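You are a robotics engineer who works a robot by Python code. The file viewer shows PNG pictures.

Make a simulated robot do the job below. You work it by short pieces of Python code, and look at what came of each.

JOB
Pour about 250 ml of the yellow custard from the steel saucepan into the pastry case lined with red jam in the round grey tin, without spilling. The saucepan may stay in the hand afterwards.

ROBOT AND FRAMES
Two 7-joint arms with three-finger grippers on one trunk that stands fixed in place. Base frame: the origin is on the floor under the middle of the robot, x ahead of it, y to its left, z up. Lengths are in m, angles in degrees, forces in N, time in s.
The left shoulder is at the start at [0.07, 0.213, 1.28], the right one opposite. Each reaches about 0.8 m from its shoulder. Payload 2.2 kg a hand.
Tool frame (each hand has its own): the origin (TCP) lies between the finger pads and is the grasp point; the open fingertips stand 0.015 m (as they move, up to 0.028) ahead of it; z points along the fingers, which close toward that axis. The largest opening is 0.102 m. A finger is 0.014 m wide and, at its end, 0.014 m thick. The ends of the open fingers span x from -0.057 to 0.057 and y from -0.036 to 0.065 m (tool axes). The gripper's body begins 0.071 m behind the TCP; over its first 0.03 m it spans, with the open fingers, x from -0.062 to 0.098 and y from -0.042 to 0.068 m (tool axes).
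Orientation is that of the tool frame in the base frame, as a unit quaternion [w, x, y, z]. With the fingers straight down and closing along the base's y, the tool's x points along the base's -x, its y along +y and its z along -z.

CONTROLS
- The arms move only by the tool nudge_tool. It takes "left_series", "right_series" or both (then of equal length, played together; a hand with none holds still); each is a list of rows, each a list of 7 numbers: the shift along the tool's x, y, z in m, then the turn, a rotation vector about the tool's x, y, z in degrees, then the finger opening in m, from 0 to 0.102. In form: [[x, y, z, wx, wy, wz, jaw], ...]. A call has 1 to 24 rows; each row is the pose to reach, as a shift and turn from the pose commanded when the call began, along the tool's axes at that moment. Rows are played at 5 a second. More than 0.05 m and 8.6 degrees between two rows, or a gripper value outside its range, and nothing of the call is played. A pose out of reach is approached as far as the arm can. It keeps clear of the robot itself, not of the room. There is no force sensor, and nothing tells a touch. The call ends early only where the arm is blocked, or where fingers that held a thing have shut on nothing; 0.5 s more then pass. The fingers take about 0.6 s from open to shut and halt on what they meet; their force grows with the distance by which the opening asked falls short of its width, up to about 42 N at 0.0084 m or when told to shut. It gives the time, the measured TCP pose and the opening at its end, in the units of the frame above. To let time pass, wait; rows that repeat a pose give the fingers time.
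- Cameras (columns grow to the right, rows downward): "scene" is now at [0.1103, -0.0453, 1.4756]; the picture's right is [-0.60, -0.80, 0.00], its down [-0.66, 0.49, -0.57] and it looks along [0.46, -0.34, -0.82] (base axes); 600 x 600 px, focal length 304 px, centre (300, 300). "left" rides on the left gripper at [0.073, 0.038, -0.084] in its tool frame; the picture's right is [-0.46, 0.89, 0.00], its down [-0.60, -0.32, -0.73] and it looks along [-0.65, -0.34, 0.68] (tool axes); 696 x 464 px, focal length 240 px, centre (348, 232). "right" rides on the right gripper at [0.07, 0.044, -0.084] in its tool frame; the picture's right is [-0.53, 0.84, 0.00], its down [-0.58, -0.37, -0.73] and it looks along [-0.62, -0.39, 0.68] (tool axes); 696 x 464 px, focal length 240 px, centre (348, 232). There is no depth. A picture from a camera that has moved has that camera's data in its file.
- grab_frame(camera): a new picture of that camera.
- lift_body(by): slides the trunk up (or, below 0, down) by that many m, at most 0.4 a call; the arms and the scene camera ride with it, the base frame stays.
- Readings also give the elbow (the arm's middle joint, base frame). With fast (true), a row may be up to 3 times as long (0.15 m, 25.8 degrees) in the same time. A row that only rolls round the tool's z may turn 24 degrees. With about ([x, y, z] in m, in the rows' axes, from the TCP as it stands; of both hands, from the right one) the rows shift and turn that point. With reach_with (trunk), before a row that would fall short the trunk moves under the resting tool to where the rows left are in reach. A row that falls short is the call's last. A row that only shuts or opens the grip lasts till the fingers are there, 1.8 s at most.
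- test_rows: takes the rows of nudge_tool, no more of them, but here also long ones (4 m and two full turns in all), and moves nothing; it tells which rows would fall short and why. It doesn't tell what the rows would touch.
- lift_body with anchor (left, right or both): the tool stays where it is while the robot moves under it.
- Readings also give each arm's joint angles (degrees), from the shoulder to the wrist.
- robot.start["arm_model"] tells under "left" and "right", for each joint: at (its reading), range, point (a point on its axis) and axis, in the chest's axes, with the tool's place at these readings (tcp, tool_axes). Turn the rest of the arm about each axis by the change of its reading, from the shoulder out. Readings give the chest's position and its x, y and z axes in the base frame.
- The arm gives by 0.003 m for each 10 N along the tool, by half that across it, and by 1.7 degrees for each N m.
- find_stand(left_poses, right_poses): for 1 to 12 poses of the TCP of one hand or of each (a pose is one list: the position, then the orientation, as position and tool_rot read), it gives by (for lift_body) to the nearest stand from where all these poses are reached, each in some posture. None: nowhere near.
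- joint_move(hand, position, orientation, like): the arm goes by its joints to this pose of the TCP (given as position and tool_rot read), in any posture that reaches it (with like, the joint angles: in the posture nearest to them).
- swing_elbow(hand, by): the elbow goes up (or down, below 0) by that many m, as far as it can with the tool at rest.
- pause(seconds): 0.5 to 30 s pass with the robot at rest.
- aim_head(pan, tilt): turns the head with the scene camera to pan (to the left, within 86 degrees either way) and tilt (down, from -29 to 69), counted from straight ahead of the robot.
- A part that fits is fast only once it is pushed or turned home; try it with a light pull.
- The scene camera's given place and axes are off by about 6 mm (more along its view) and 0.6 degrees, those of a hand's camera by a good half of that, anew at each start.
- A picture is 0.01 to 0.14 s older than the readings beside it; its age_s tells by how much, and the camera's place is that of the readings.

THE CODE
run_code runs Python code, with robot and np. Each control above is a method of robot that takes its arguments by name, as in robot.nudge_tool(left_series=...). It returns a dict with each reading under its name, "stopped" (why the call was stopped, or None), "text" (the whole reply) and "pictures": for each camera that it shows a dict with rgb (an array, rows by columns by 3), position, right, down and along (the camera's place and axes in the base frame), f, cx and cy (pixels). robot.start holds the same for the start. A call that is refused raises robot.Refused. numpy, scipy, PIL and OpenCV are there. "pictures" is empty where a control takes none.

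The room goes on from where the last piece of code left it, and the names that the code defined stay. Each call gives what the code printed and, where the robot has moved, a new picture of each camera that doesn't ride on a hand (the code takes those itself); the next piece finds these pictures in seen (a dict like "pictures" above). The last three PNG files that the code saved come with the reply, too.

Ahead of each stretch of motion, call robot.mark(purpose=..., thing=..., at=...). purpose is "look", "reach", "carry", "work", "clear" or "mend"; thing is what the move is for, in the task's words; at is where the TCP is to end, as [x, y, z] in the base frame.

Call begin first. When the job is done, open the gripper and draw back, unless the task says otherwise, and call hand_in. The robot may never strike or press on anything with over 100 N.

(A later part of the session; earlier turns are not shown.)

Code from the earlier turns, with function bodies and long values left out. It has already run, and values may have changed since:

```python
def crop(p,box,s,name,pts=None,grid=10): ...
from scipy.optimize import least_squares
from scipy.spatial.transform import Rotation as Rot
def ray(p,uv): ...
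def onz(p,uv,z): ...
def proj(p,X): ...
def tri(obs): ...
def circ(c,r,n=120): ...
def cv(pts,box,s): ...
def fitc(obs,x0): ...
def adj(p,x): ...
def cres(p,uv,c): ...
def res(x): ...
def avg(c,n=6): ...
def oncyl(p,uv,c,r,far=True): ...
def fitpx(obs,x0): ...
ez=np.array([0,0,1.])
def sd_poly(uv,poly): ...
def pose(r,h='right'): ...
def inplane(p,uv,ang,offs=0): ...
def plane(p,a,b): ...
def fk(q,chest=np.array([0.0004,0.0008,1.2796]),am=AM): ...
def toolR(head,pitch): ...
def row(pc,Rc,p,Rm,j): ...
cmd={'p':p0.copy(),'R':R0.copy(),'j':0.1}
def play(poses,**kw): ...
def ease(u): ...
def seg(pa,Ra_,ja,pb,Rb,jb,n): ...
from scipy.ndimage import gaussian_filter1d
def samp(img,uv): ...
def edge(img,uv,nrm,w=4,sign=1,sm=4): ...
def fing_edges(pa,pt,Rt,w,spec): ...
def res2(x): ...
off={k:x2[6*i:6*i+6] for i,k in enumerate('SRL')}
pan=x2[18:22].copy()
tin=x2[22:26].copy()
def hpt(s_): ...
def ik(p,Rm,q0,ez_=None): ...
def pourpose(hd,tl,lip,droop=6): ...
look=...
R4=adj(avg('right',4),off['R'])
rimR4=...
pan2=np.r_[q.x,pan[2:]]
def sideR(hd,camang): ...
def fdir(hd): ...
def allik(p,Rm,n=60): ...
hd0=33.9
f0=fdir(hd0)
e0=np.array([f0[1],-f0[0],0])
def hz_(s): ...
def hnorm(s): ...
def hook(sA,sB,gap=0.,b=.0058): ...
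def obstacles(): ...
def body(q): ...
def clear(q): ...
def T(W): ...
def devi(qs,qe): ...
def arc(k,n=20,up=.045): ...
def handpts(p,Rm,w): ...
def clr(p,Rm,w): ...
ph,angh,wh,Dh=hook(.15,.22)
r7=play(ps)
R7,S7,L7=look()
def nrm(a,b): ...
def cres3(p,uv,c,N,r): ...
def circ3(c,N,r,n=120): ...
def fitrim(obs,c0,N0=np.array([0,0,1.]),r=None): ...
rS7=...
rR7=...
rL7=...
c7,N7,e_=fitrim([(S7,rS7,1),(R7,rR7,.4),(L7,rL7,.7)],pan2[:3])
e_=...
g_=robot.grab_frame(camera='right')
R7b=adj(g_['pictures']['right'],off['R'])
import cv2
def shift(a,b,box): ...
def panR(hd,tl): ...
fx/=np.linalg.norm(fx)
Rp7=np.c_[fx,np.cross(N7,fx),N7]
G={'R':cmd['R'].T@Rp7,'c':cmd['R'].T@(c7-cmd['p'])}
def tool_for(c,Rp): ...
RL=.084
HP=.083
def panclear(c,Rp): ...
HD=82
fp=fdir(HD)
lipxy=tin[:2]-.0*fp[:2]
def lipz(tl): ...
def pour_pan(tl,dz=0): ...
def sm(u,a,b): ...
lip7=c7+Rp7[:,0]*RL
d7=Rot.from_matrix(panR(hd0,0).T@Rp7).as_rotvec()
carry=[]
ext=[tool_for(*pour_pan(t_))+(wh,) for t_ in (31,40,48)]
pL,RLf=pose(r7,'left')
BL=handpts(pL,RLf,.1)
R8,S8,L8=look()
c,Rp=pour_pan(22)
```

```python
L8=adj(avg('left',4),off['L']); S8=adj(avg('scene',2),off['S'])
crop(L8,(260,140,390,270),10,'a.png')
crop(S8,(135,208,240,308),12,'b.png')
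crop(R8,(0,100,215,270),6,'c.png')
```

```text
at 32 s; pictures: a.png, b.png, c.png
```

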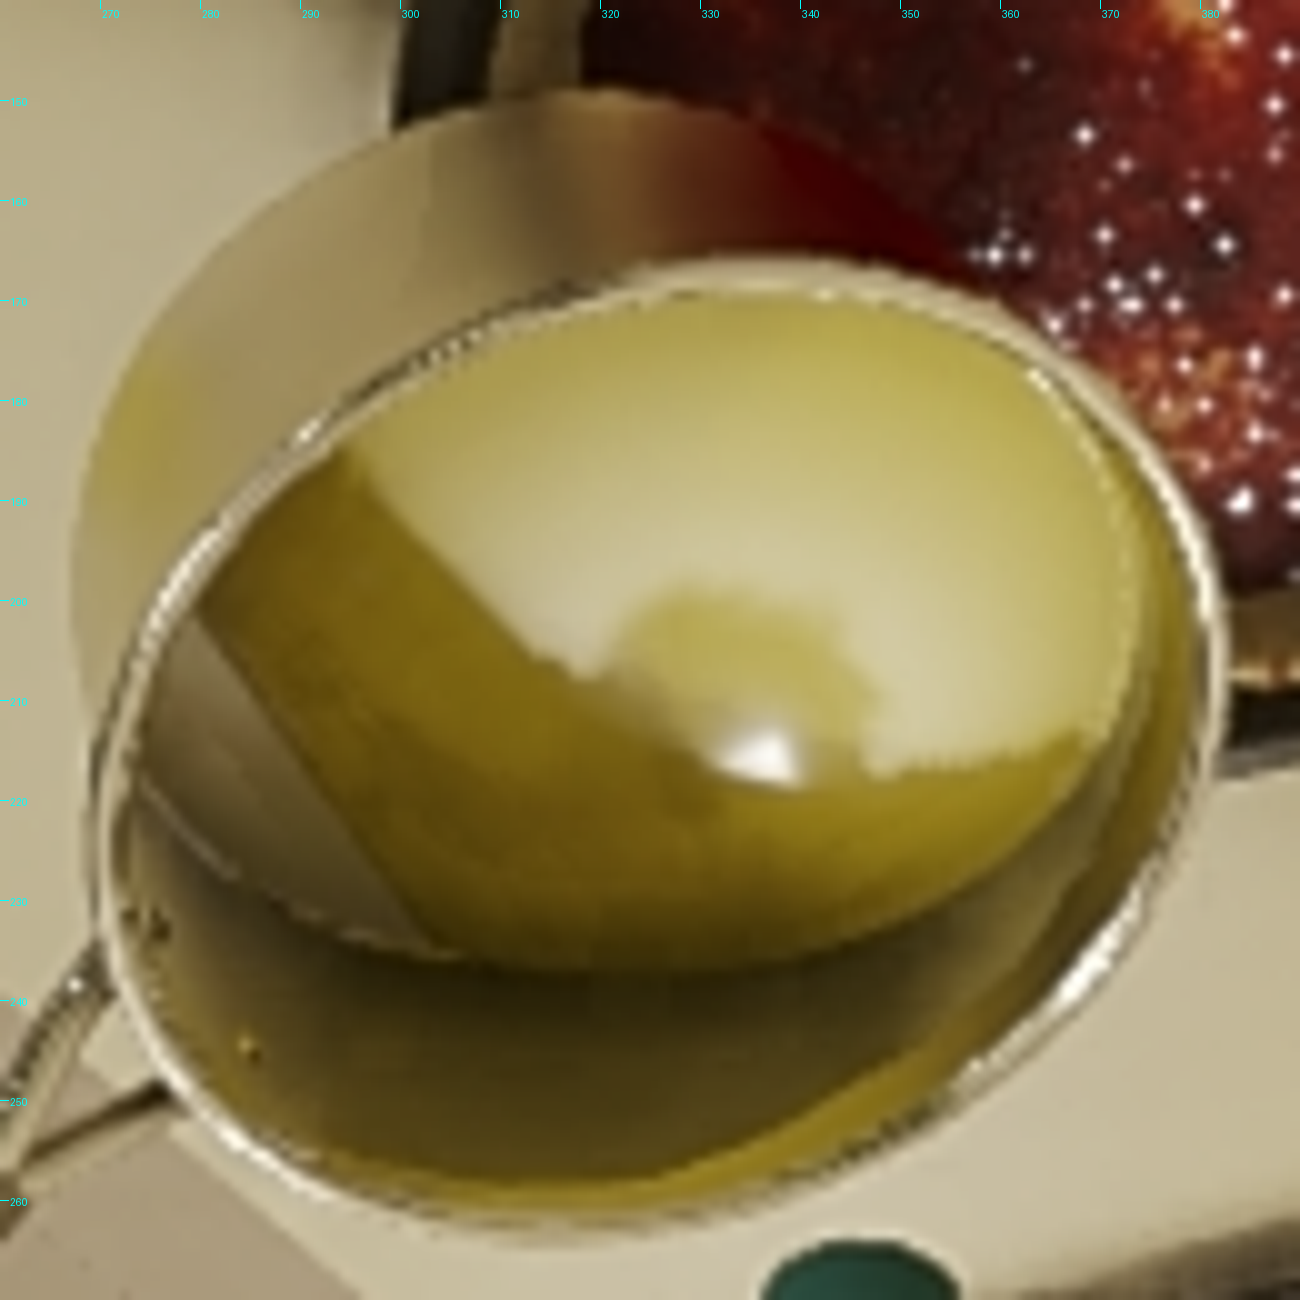

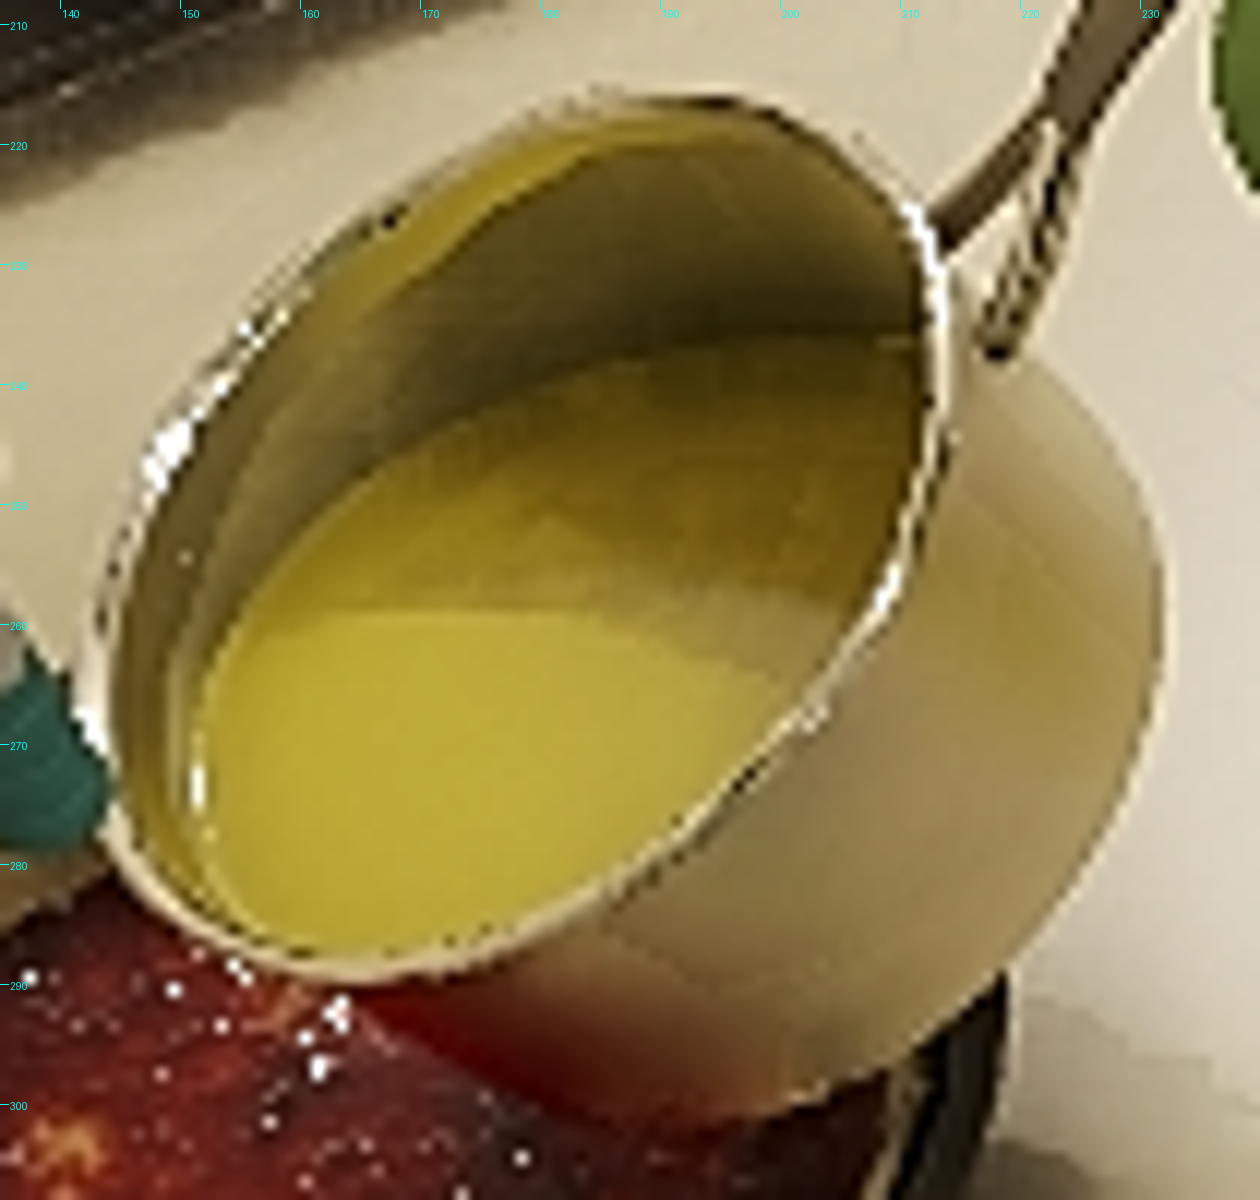

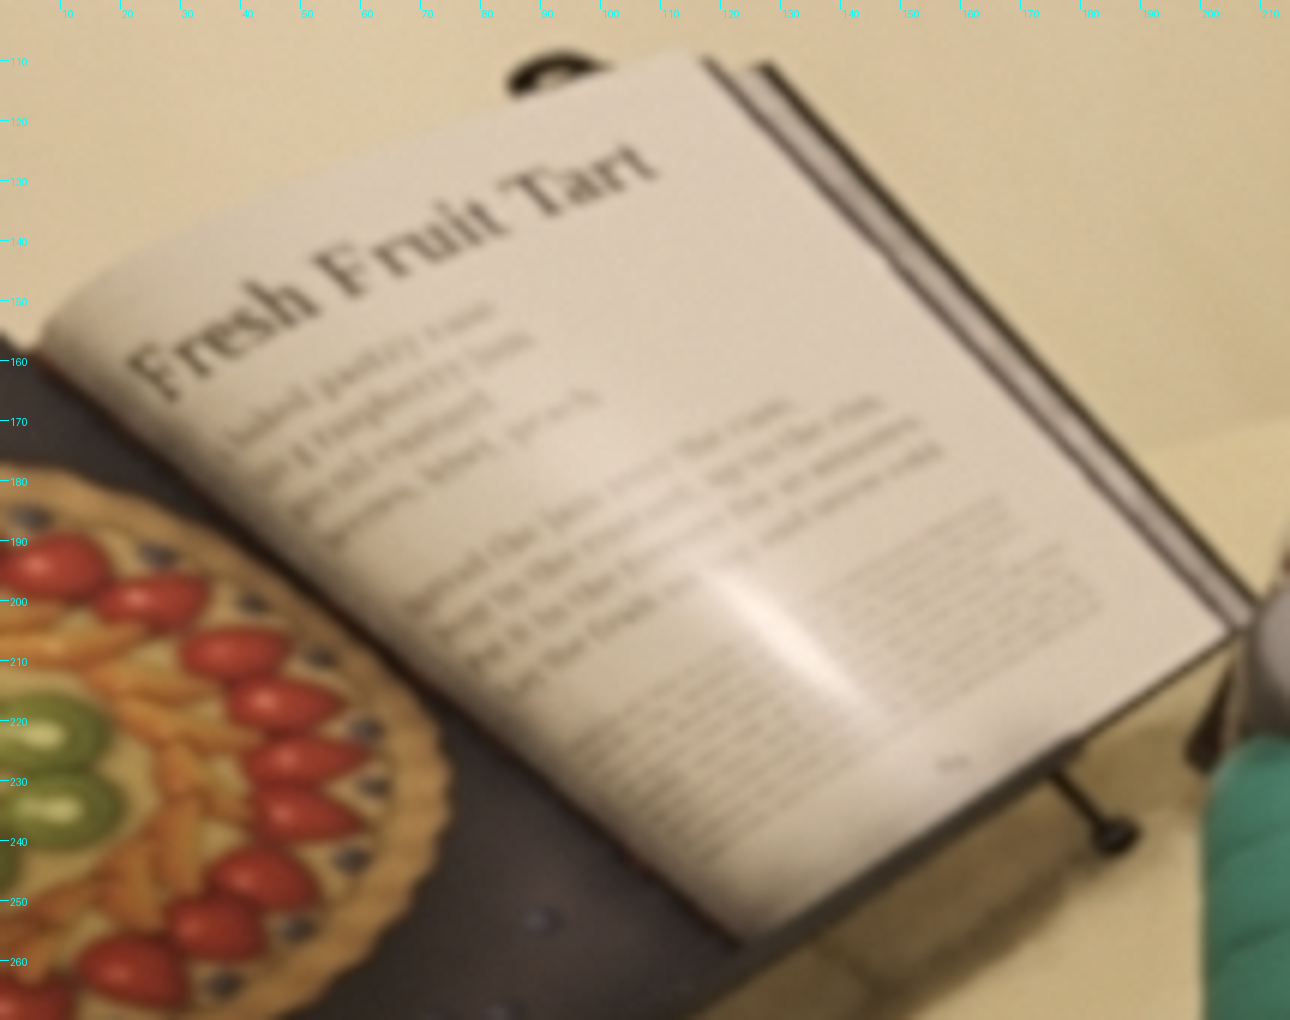

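```python
kL=((260,140),10);kS=((135,208),12)
D8=dict(
rimL=cv([(770,274),(640,282),(500,322),(380,385),(290,455),(200,555),(140,665),(103,790),(102,920),(140,1030),(230,1138),(340,1195),(480,1228),(620,1230),(780,1190),(900,1132),(1000,1060),(1090,970),(1170,850),(1212,720),(1207,590),(1160,470),(1080,380),(980,318),(880,286)],*kL),
rimS=cv([(700,100),(590,105),(480,150),(380,215),(260,325),(168,450),(112,580),(92,710),(115,830),(175,915),(260,958),(360,972),(480,952),(600,900),(720,808),(815,712),(888,590),(935,450),(938,310),(915,220),(850,155),(780,115)],*kS),
botL=cv([(850,178),(740,115),(610,88),(480,100),(380,135),(280,198),(190,285),(120,385),(78,500),(70,620),(85,720)],*kL),
botS=cv([(1045,365),(1110,440),(1152,530),(1168,640),(1152,760),(1100,865),(1020,955),(900,1055),(780,1110),(660,1125),(540,1102),(440,1055)],*kS),
flL=cv([(150,797),(185,835),(230,875),(290,912),(360,938),(440,956)],*kL),
liqL=cv([(520,968),(620,973),(720,970),(820,952),(920,910),(1000,856),(1070,785),(1115,720),(1143,640),(1143,550),(1118,475)],*kL),
liqS=cv([(780,332),(660,343),(560,370),(460,415),(370,473),(290,545),(230,630),(197,720),(192,800),(205,870)],*kS),
chL=cv([(200,622),(255,702),(310,778),(365,852),(420,925)],*kL))
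liqR4=cv([(400,22),(500,30),(600,80),(700,168),(770,265),(835,400),(875,530),(892,660),(884,800),(850,910),(800,995)],(235,0),6)
botR4=cv([(130,215),(85,340),(66,480),(75,610),(110,725),(160,830),(230,935),(280,985)],(235,0),6)
gx,gy=np.meshgrid(np.linspace(-1,1,401),np.linspace(-1,1,401)); gm=gx**2+gy**2<=1
def vol(tl,dz,Ri,Hi,tap=0):
    # liquid plane dz under the rim centre (vertical); radius Ri at the floor, Ri+tap at the rim
    h=(np.arange(200)+.5)/200; z=-Hi*(1-h); r=Ri+tap*h; t=np.radians(max(abs(tl),.3))
    u=np.clip((z*np.cos(t)+dz)/np.sin(t)/r,-1,1)
    return (r*r*(np.arccos(u)-u*np.sqrt(1-u*u))).mean()*Hi*1e6
def wallres(p,uv,c,N,zl,Ri,Hi,tap):
    def F(uv):
        X=onz(p,uv,zl)-c; a=X@N; return np.linalg.norm(X-np.outer(a,N),axis=1)-(Ri+tap*(1+a/Hi))
    f=F(uv); return f/np.hypot(F(uv+[.1,0])-f,F(uv+[0,.1])-f)*.1
def floorres(p,uv,c,N,zl,Hi):
    F=lambda uv:(onz(p,uv,zl)-c)@N+Hi
    f=F(uv); return f/np.hypot(F(uv+[.1,0])-f,F(uv+[0,.1])-f)*.1
c8,Rp8=pour_pan(22)
def m8(y,usev,ftap):
    c=y[:3];N=nrm(*y[3:5])@Rp8[:,2];Ri,Hi,dz,Ro,Ho,tap,d0=y[5:12]; Sx=adj(S8,np.r_[y[12:15],0,0,0]); c4=y[15:18]; N4=nrm(*y[18:20])@ez
    o=[cres3(L8,D8['rimL'],c,N,pan[3]),cres3(Sx,D8['rimS'],c,N,pan[3]),cres3(L8,D8['botL'],c-Ho*N,N,Ro),cres3(Sx,D8['botS'],c-Ho*N,N,Ro),
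       cres3(L8,D8['flL'],c-Hi*N,N,Ri)*.5,wallres(L8,D8['liqL'],c,N,c[2]-dz,Ri,Hi,tap),wallres(Sx,D8['liqS'],c,N,c[2]-dz,Ri,Hi,tap),floorres(L8,D8['chL'],c,N,c[2]-dz,Hi),
       cres3(R4,rimR4,c4,N4,pan[3])*.7,cres3(R4,botR4,c4-Ho*N4,N4,Ro)*.5,wallres(R4,liqR4,c4,N4,c4[2]-d0,Ri,Hi,tap)*.7,y[12:15]/.002*.4,y[18:20]/np.radians(.3)*.4,[tap/ftap*.4]]
    tl=np.degrees(np.arccos(N[2])); o.append([(vol(tl,dz,Ri,Hi,tap)-vol(0,d0,Ri,Hi,tap))*usev]); return np.concatenate(o)
for usev,ftap in [(0,1e-4),(0,.01),(.2,1e-4),(.2,.01)]:
    s8=least_squares(m8,np.r_[c8,0,0,.079,.073,.045,.081,.077,0,.047,0,0,0,pan2[:3],0,0],x_scale=.01,args=(usev,ftap)); y=s8.x
    N=nrm(*y[3:5])@Rp8[:,2]; tl=np.degrees(np.arccos(N[2])); Ri_,Hi_,dz,Ro,Ho,tap,d0=y[5:12]
    print(y[:3]-c8,'tilt',round(tl,2),'dir',round(np.degrees(np.arctan2(N[1],N[0])),1),y[5:15],'V',round(vol(tl,dz,Ri_,Hi_,tap)),round(vol(0,d0,Ri_,Hi_,tap)),round(s8.fun.std(),2))
    print('   hold',[(t_,round(vol(t_,.083*np.sin(np.radians(t_)),Ri_,Hi_,tap))) for t_ in (28,30,32,34,36,38,40,42,44,46,48,50)])
print(s8.fun.round(1))
```

```text
[-0.0017  0.0027  0.0049] tilt 21.59 dir 82.0 [ 0.0821  0.0728  0.0467  0.0827  0.0733  0.      0.0487  0.0005 -0.0019  0.0001] V 485 509 0.4
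   hold [(28, 620), (30, 561), (32, 508), (34, 460), (36, 417), (38, 378), (40, 343), (42, 311), (44, 282), (46, 256), (48, 232), (50, 209)]
[-0.0017  0.0027  0.0049] tilt 21.61 dir 82.1 [ 0.0818  0.0727  0.0467  0.0827  0.0733  0.0005  0.0486  0.0005 -0.0019  0.0001] V 483 508 0.4
   hold [(28, 618), (30, 559), (32, 506), (34, 458), (36, 415), (38, 376), (40, 341), (42, 310), (44, 281), (46, 254), (48, 230), (50, 208)]
[-0.0017  0.0027  0.0048] tilt 21.56 dir 81.9 [ 0.0819  0.072   0.0461  0.0827  0.0732  0.      0.0491  0.0005 -0.0019  0.0001] V 481 482 0.41
   hold [(28, 603), (30, 545), (32, 493), (34, 446), (36, 404), (38, 366), (40, 332), (42, 301), (44, 273), (46, 247), (48, 224), (50, 202)]
[-0.0017  0.0027  0.0048] tilt 21.57 dir 81.9 [ 0.0818  0.0719  0.046   0.0827  0.0732  0.0002  0.0491  0.0005 -0.0019  0.0001] V 480 481 0.41
   hold [(28, 601), (30, 543), (32, 491), (34, 445), (36, 403), (38, 365), (40, 331), (42, 300), (44, 272), (46, 246), (48, 223), (50, 201)]
[ 0.1 -0.2 -0.2 -0.2 -0.1 -0.   0.3  0.1 -0.5 -0.8 -1.  -0.3  0.  -0.2  0.1  0.3  0.4  0.3 -0.3 -0.6 -0.4 -0.3 -0.   0.   0.1  0.3 -0.3  0.1  0.4
  0.4  0.1  0.  -0.1 -0.2 -0.3  0.1  0.2  0.2  0.1  0.4 -0.   0.2  0.3  0.5 -0.1  0.6  0.3  1.   0.1 -0.4 -0.5 -0.2  0.5  1.   0.9  0.6  0.2 -0.9
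 -0.8  0.4  0.4 -0.2 -1.2 -1.1 -0.3 -0.1  0.2  0.7  0.6 -1.5  0.2  0.3  0.2  0.1  0.1 -0.1 -0.3 -0.6 -0.3  0.  -0.3 -0.6 -0.7 -0.2  0.2  0.4  0.2
  0.2  0.5  0.5  0.3  0.1 -0.  -0.3 -0.5 -0.4  0.3  0.1 -0.2 -0.1  0.   0.2  0.1  0.2  0.2 -0.1 -0.4 -0.2 -0.   0.4  0.5  0.1 -0.1  0.1  0.1 -0.2
 -0.2 -0.3  1.4 -0.4  0.3 -0.  -0.4 -0.2 -0.1 -0.2  0.   0.   0.2  0.   0.1  0.  -0.   0.2  0.4  0.4  0.2  0.1  0.1 -0.4  0.  -0.6  0.2  0.  -0.2]
at 32 s; pictures: none, as the robot has not moved
```

```python
y8=s8.x.copy(); PM=dict(Ri=.0817,Hi=.0721,Ro=.0827,Ho=.0732)
tls=[22.6,24,25.8,27.7,29.4,30.8,31.9,32.7,33.4,34,34.6,35.2,35.8,36.4,37,37.6,38.2,38.7,39]
ps=[tool_for(*pour_pan(t_))+(wh,) for t_ in tls]
robot.mark(purpose='work',thing='pour the yellow custard into the pastry case',at=[float(v) for v in tool_for(*pour_pan(47))[0]])
r9=play(ps)
L9=adj(avg('left',1),off['L']);S9=adj(avg('scene',1),off['S']);R9=adj(avg('right',1),off['R'])
crop(R9,(0,0,696,464),2,'a.png',grid=50,pts=[('red',rR7)])
crop(S9,(90,190,290,360),6,'b.png')
crop(L9,(230,70,460,300),5,'c.png')
```

```text
t 35.8 stopped None pos [ 0.5813 -0.2047  1.1725] err [-0.0011 -0.0008 -0.0015] rot err [-0.14 -0.36  0.23] w 0.0692 [34.8, 44.3, -49.1, 124.9, -28.1, -68.1, -143.8] [0.2168, -0.4091, 1.1022] [0.0019, -0.0001, 1.2803]
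at 36 s; pictures: scene, a.png, b.png, c.png
```

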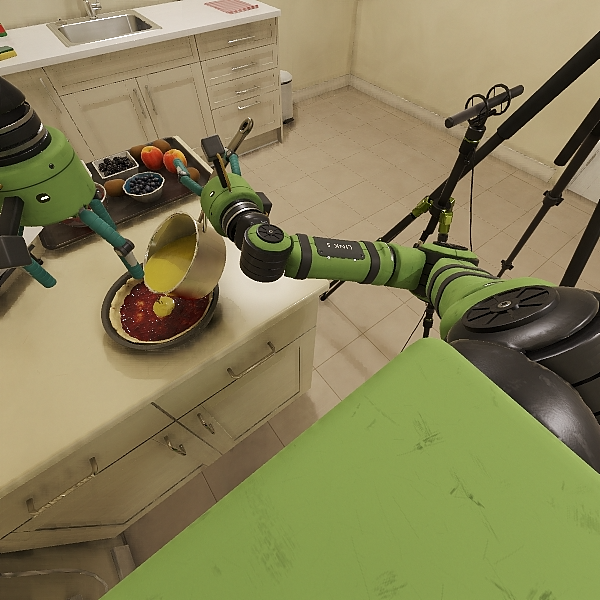

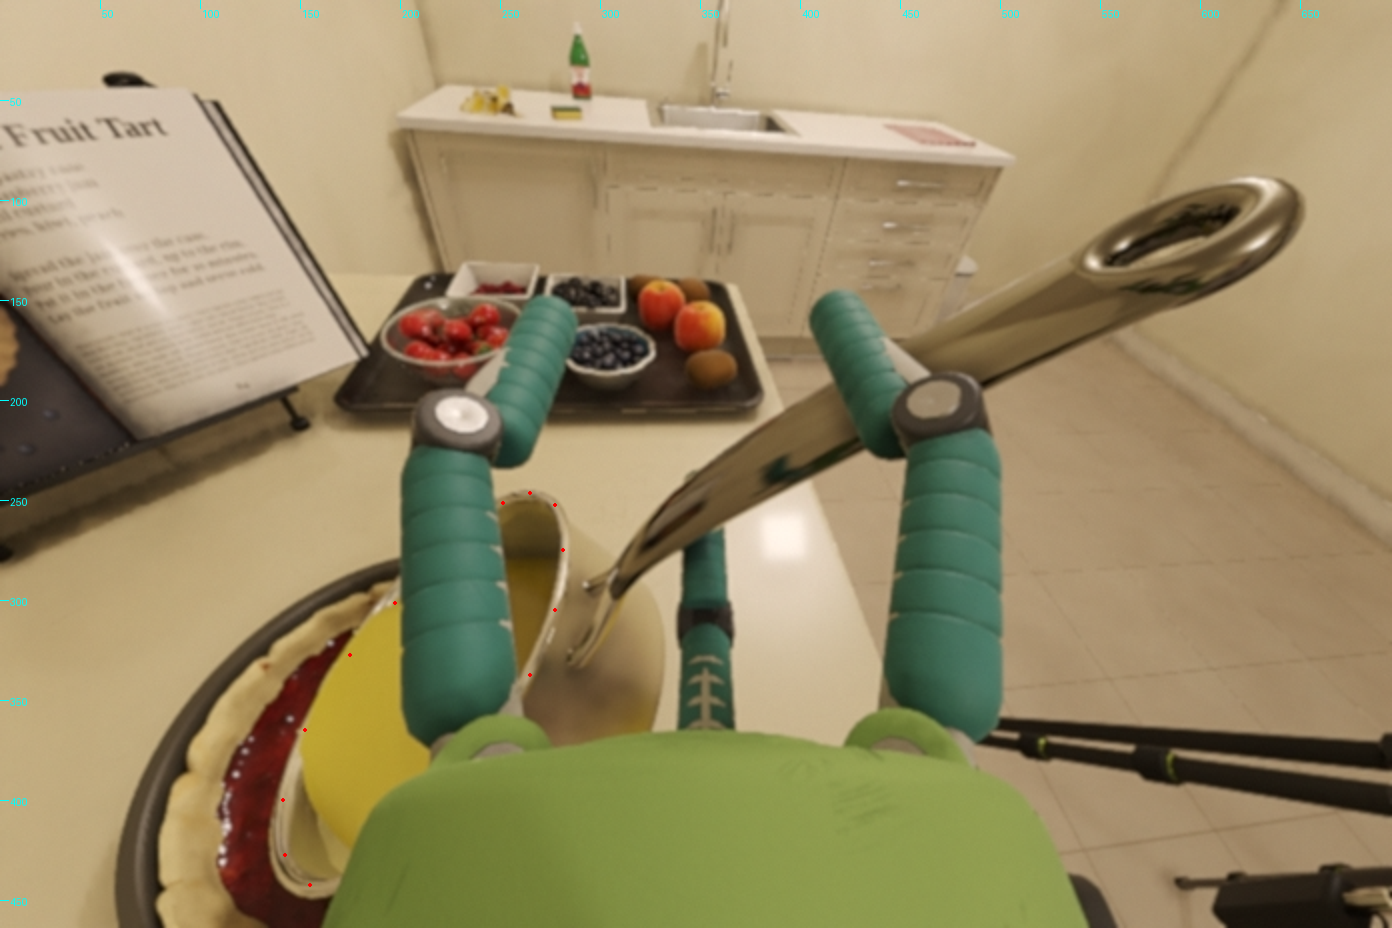

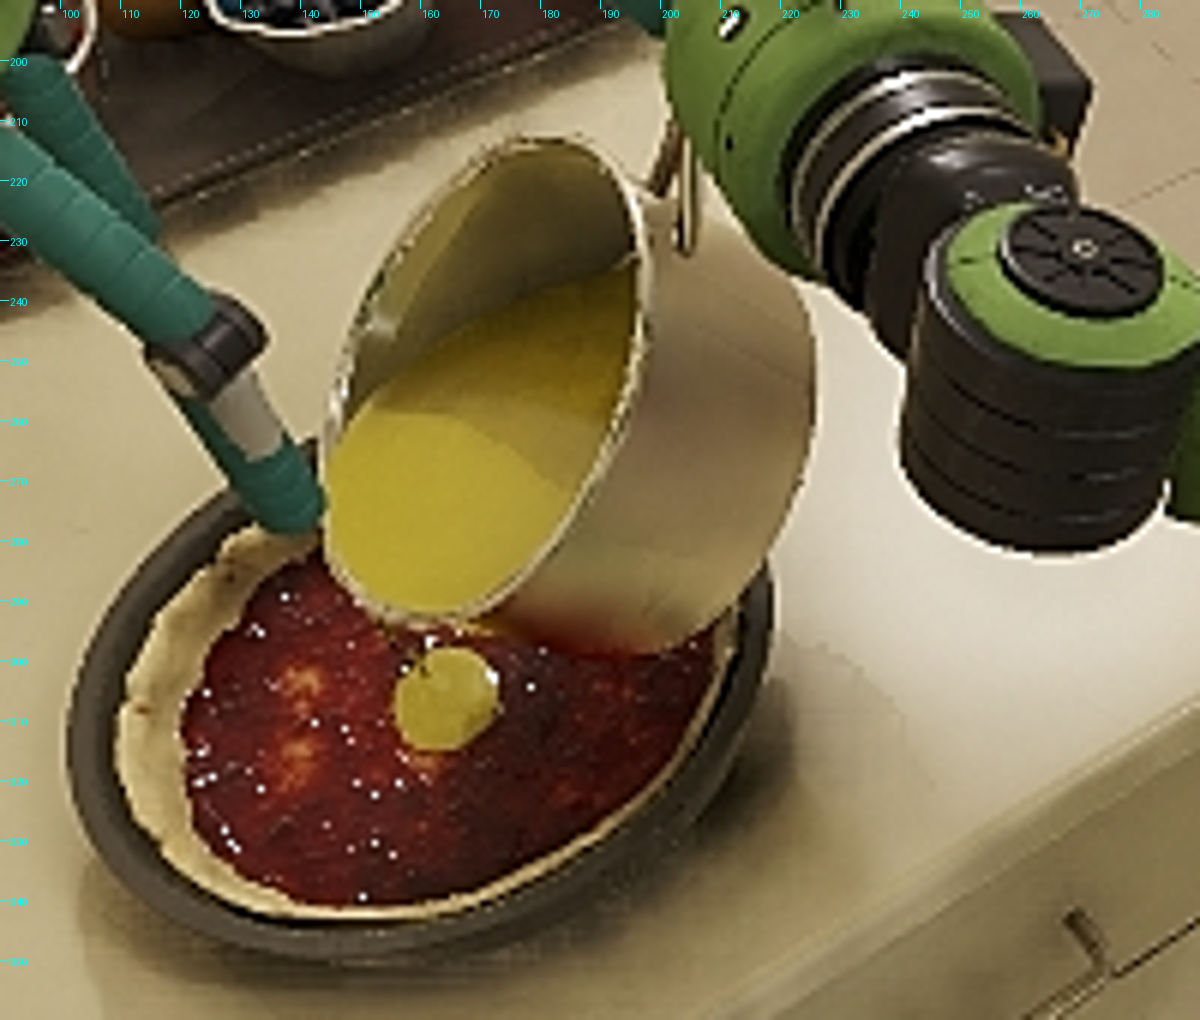

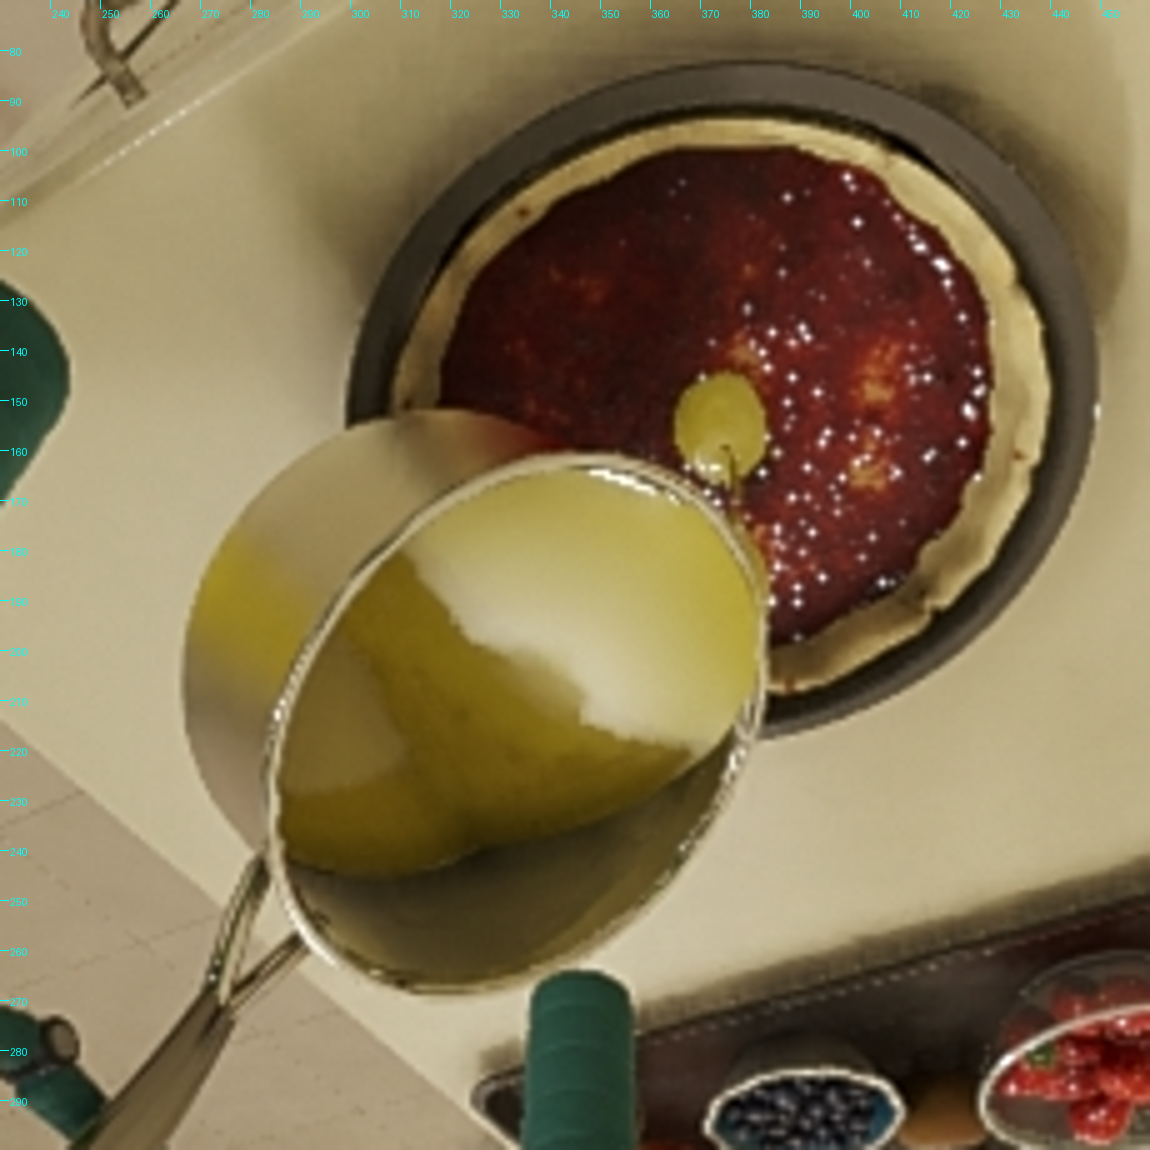

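```python
dc8=y8[:3]-c8
def ridge(p,c,N,r,w=2.5,n=72):
    X=circ3(c,N,r,n); uv=proj(p,X); t=np.roll(uv,-1,0)-np.roll(uv,1,0); t/=np.linalg.norm(t,axis=1,keepdims=True); nn=np.c_[-t[:,1],t[:,0]]
    s=np.arange(-w-3,w+3.01,.2); img=np.sqrt(p['rgbf'][...,2]+p['rgbf'][...,1]*.3)
    pr=samp(img,uv[:,None]+s[None,:,None]*nn[:,None]); g=-gaussian_filter1d(pr,5,axis=1,order=2); g[:,np.abs(s)>w]=-9
    i=g.argmax(1); st=g.max(1)*25; ok=(np.abs(s[i])<w-.3)&(st>.25)
    return (uv+s[i][:,None]*nn)[ok]
def liqcurve(c,N,dz,a0=25,a1=100,sg=-1,n=40):
    fx=np.cross(np.cross(N,-ez),N); fx/=np.linalg.norm(fx); fy=np.cross(N,fx); a=np.radians(np.linspace(a0,a1,n))*sg
    X=c+PM['Ri']*(np.outer(np.cos(a),fx)+np.outer(np.sin(a),fy)); h=(c[2]-dz-X[:,2])/N[2]
    return X+np.outer(h,N),h
def gauge(Lp,Sp,tl,dz_=0,c=None,N=None):
    if c is None:
        c,Rp=pour_pan(tl,dz_); c=c+dc8; N=panR(HD,tl-.45-.02*(tl-22))[:,2]
    c0,N0=c.copy(),N.copy(); Sx=adj(Sp,np.r_[y8[12:15],0,0,0]) if Sp is not None else None; Sy=Sx
    for w in (3.5,2.2):
        uL=ridge(Lp,c,N,pan[3],w); uS=ridge(Sy,c,N,pan[3],w) if Sx is not None else None
        def f(y):
            cc=c0+y[:3];NN=nrm(*y[3:5])@N0; o=[cres3(Lp,uL,cc,NN,pan[3])/.5,y[:3]/.003,y[3:5]/np.radians(.5),y[5:]/.0012]
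            if uS is not None: o.append(cres3(adj(Sx,np.r_[y[5:],0,0,0]),uS,cc,NN,pan[3])/.5)
            return np.concatenate(o)
        y=least_squares(f,np.zeros(8),x_scale=.01,loss='soft_l1',max_nfev=12).x; c=c0+y[:3];N=nrm(*y[3:5])@N0
        if Sx is not None: Sy=adj(Sx,np.r_[y[5:],0,0,0])
    t_=np.degrees(np.arccos(N[2])); out={'c':c,'N':N,'tilt':t_,'S':Sy}
    for k,p in (('L',Lp),('S',Sy)):
        if p is None: continue
        img=np.log(p['rgbf'][...,0]+15)-np.log(p['rgbf'][...,2]+15)*.3; DZ=np.arange(.035,.075,.0002); sc=[]
        for dz in DZ:
            X,h=liqcurve(c,N,dz); uv=proj(p,X); t=np.gradient(uv,axis=0); t/=np.linalg.norm(t,axis=1,keepdims=True); nn=np.c_[-t[:,1],t[:,0]]
            nn*=np.sign(((proj(p,X-.002*N)-uv)*nn).sum(1))[:,None]; ok=(h<-.018)&(h>-.064)
            sc.append(np.mean([(samp(img,uv+d*nn)-samp(img,uv-d*nn))[ok].mean() for d in (.5,1,1.5)]) if ok.sum()>5 else 0)
        sc=np.array(sc); i=sc.argmax(); m=(np.abs(DZ-DZ[i])<.004)*np.clip(sc-.7*sc[i],0,None); dz=(m@DZ)/m.sum()
        out['dz'+k]=dz; out['V'+k]=vol(t_,dz,PM['Ri'],PM['Hi'])
    out['head']=.083*np.sin(np.radians(t_))-out['dzL']
    return out
def show(g): print({k:(np.round(v,4) if k!='tilt' else round(v,2)) for k,v in g.items() if k not in('S',)})
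import time
t0=time.time(); g8=gauge(L8,S8,22); g9=gauge(L9,S9,39); print(time.time()-t0); show(g8);show(g9)
L10=adj(avg('left',1),off['L']);S10=adj(avg('scene',1),off['S']); g10=gauge(L10,S10,39); show(g10)
def ov(Lp,g,name='c.png'):
    X,h=liqcurve(g['c'],g['N'],g['dzL'],0,110,n=20)
    crop(Lp,(250,70,460,290),5,name,pts=[('red',proj(Lp,circ3(g['c'],g['N'],pan[3],40))),('cyan',proj(Lp,X[(h<0)&(h>-.073)]))])
ov(L10,g10)
```

```text
0.27591490745544434
{'c': array([ 0.6009, -0.1046,  1.0314]), 'N': array([0.0467, 0.383 , 0.9226]), 'tilt': np.float64(22.7), 'dzL': np.float64(0.0489), 'VL': np.float64(422.2567), 'dzS': np.float64(0.0485), 'VS': np.float64(430.0586), 'head': np.float64(-0.0168)}
{'c': array([ 0.6029, -0.0896,  1.0339]), 'N': array([0.0828, 0.6142, 0.7848]), 'tilt': np.float64(38.3), 'dzL': np.float64(0.0474), 'VL': np.float64(423.9822), 'dzS': np.float64(0.0484), 'VS': np.float64(408.048), 'head': np.float64(0.0041)}
{'c': array([ 0.6046, -0.09  ,  1.0332]), 'N': array([0.078 , 0.6115, 0.7874]), 'tilt': np.float64(38.06), 'dzL': np.float64(0.0486), 'VL': np.float64(405.2708), 'dzS': np.float64(0.0493), 'VS': np.float64(393.9111), 'head': np.float64(0.0026)}
at 39 s; pictures: c.png
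```

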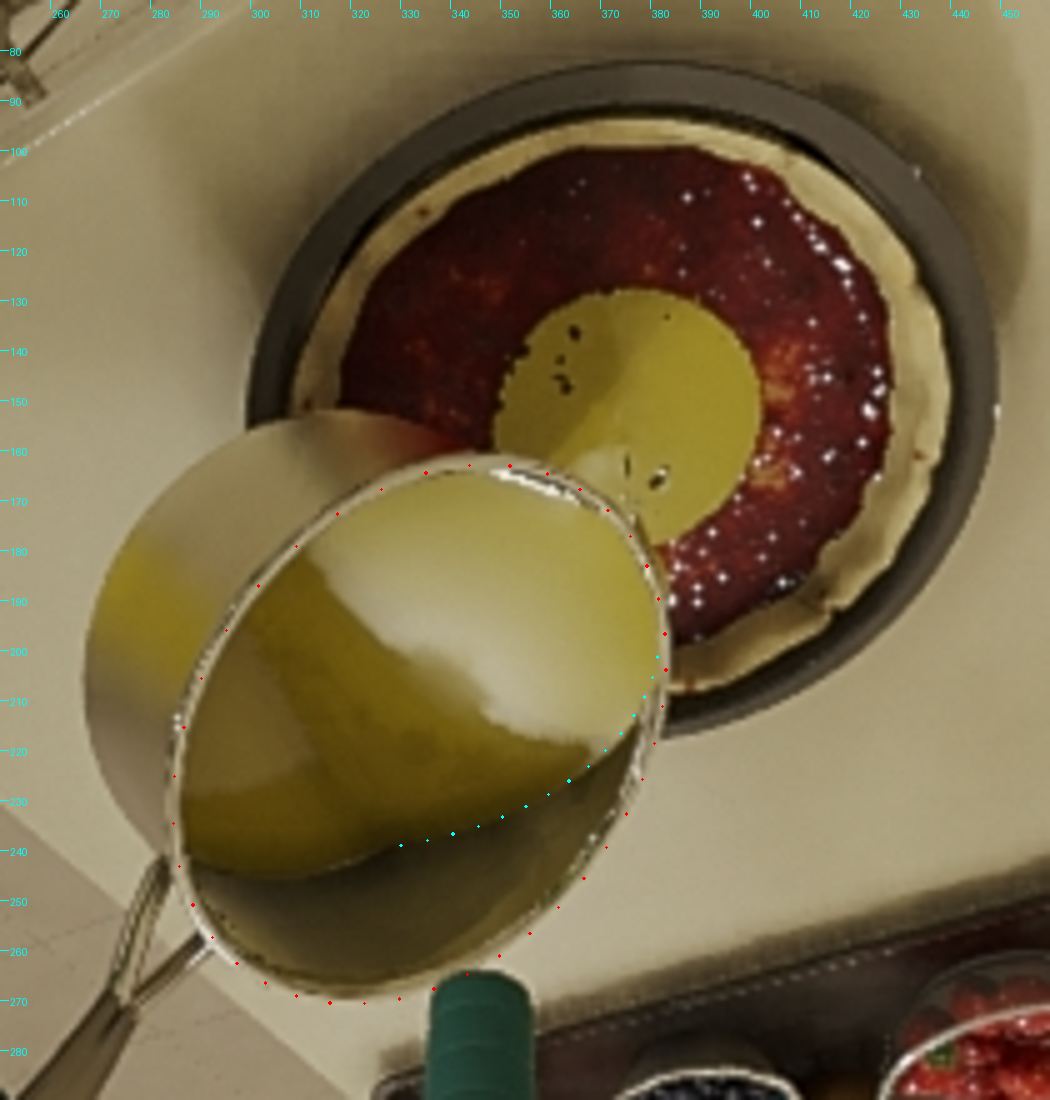

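```python
def inedge(p,c,N,r,w=2.5,n=90,sign=1):
    X=circ3(c,N,r,n); uv=proj(p,X); t=np.roll(uv,-1,0)-np.roll(uv,1,0); t/=np.linalg.norm(t,axis=1,keepdims=True); nn=np.c_[-t[:,1],t[:,0]]
    nn*=np.sign(((uv-uv.mean(0))*nn).sum(1))[:,None]
    s=np.arange(-w-3,w+3.01,.1); img=np.minimum(p['rgbf'][...,2],140)
    pr=np.mean([samp(img,uv[:,None]+s[None,:,None]*nn[:,None]+k*t[:,None]) for k in (-1,0,1)],0); g=sign*gaussian_filter1d(pr,5,axis=1,order=1); g[:,np.abs(s)>w]=-9
    i=g.argmax(1); st=g.max(1)*10; ok=(np.abs(s[i])<w-.2)&(st>15)
    return (uv+s[i][:,None]*nn)[ok]
N8=nrm(*y8[3:5])@Rp8[:,2]; S8x=adj(S8,np.r_[y8[12:15],0,0,0])
for p in (L8,S8x):
    u=inedge(p,y8[:3],N8,.0828); print(cres3(p,u,y8[:3],N8,.0828).round(1))
u8=inedge(L8,y8[:3],N8,.0828); X,h=liqcurve(y8[:3],N8,y8[7],0,130,n=25)
crop(L8,(260,140,390,275),9,'a.png',pts=[('red',u8),('cyan',proj(L8,X))])
crop(L10,(260,140,390,275),9,'b.png',pts=[('red',inedge(L10,g10['c'],g10['N'],.0828,3.5))])
crop(S10,(135,205,235,305),11,'c.png',pts=[('red',inedge(g10['S'],g10['c'],g10['N'],.0828,3))])
```

```text
[-0.1 -0.  -0.1 -0.  -0.2  2.1 -0.4 -0.3  0.   0.1 -0.1  0.5  0.9  0.5  0.4 -0.2  0.3  0.4  0.6  0.9  0.3  0.2  0.4  0.4 -0.1 -0.1  0.2  0.4  0.4
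  0.2 -0.4 -0.4 -0.  -0.2 -0.1 -0.5 -0.4 -0.2 -0.4 -0.3 -0.5 -0.7 -1.  -0.7 -0.8 -0.8 -0.8 -0.9  0.9 -1.   1.2  1.2 -0.9  0.8 -0.9 -1.1 -1.  -1.
 -0.8 -1.  -1.1 -1.3 -1.4 -1.8  1.3  1.   1.   0.9  1.1  1.2  1.1  0.7  0.7  0.4 -1.4 -1.3 -1.3 -0.7 -1.2 -1.2 -1.2  0.  -0.3 -0.2 -0.1]
[-0.2 -0.1 -0.2 -0.2 -0.2 -0.1 -0.1 -0.  -0.1 -0.1  0.3  0.5  0.3  0.7  0.3  0.4  1.   1.   1.   1.2  1.1  0.9  1.   1.5 -0.7  1.3  0.9  0.6  0.7
  0.4  0.3  0.4  0.7  0.7  0.6  0.7  0.4  0.6  0.8  0.6  0.4  0.  -0.  -0.1 -0.3 -0.1  0.  -0.1 -0.4 -0.5 -0.8 -0.9 -1.1 -1.1 -0.9 -0.9 -1.1  0.6
  0.9  0.4 -0.6 -0.8  0.7  1.  -0.8 -0.2 -0.8 -1.1 -1.   1.1  1.2  1.2  1.2  0.9  0.5  0.9  0.7  0.8  0.8  0.9  1.   0.9  1.   0.6  0.5  0.6  1.1
  1.1  0.5  0.2]
at 39 s; pictures: a.png, b.png, c.png
```

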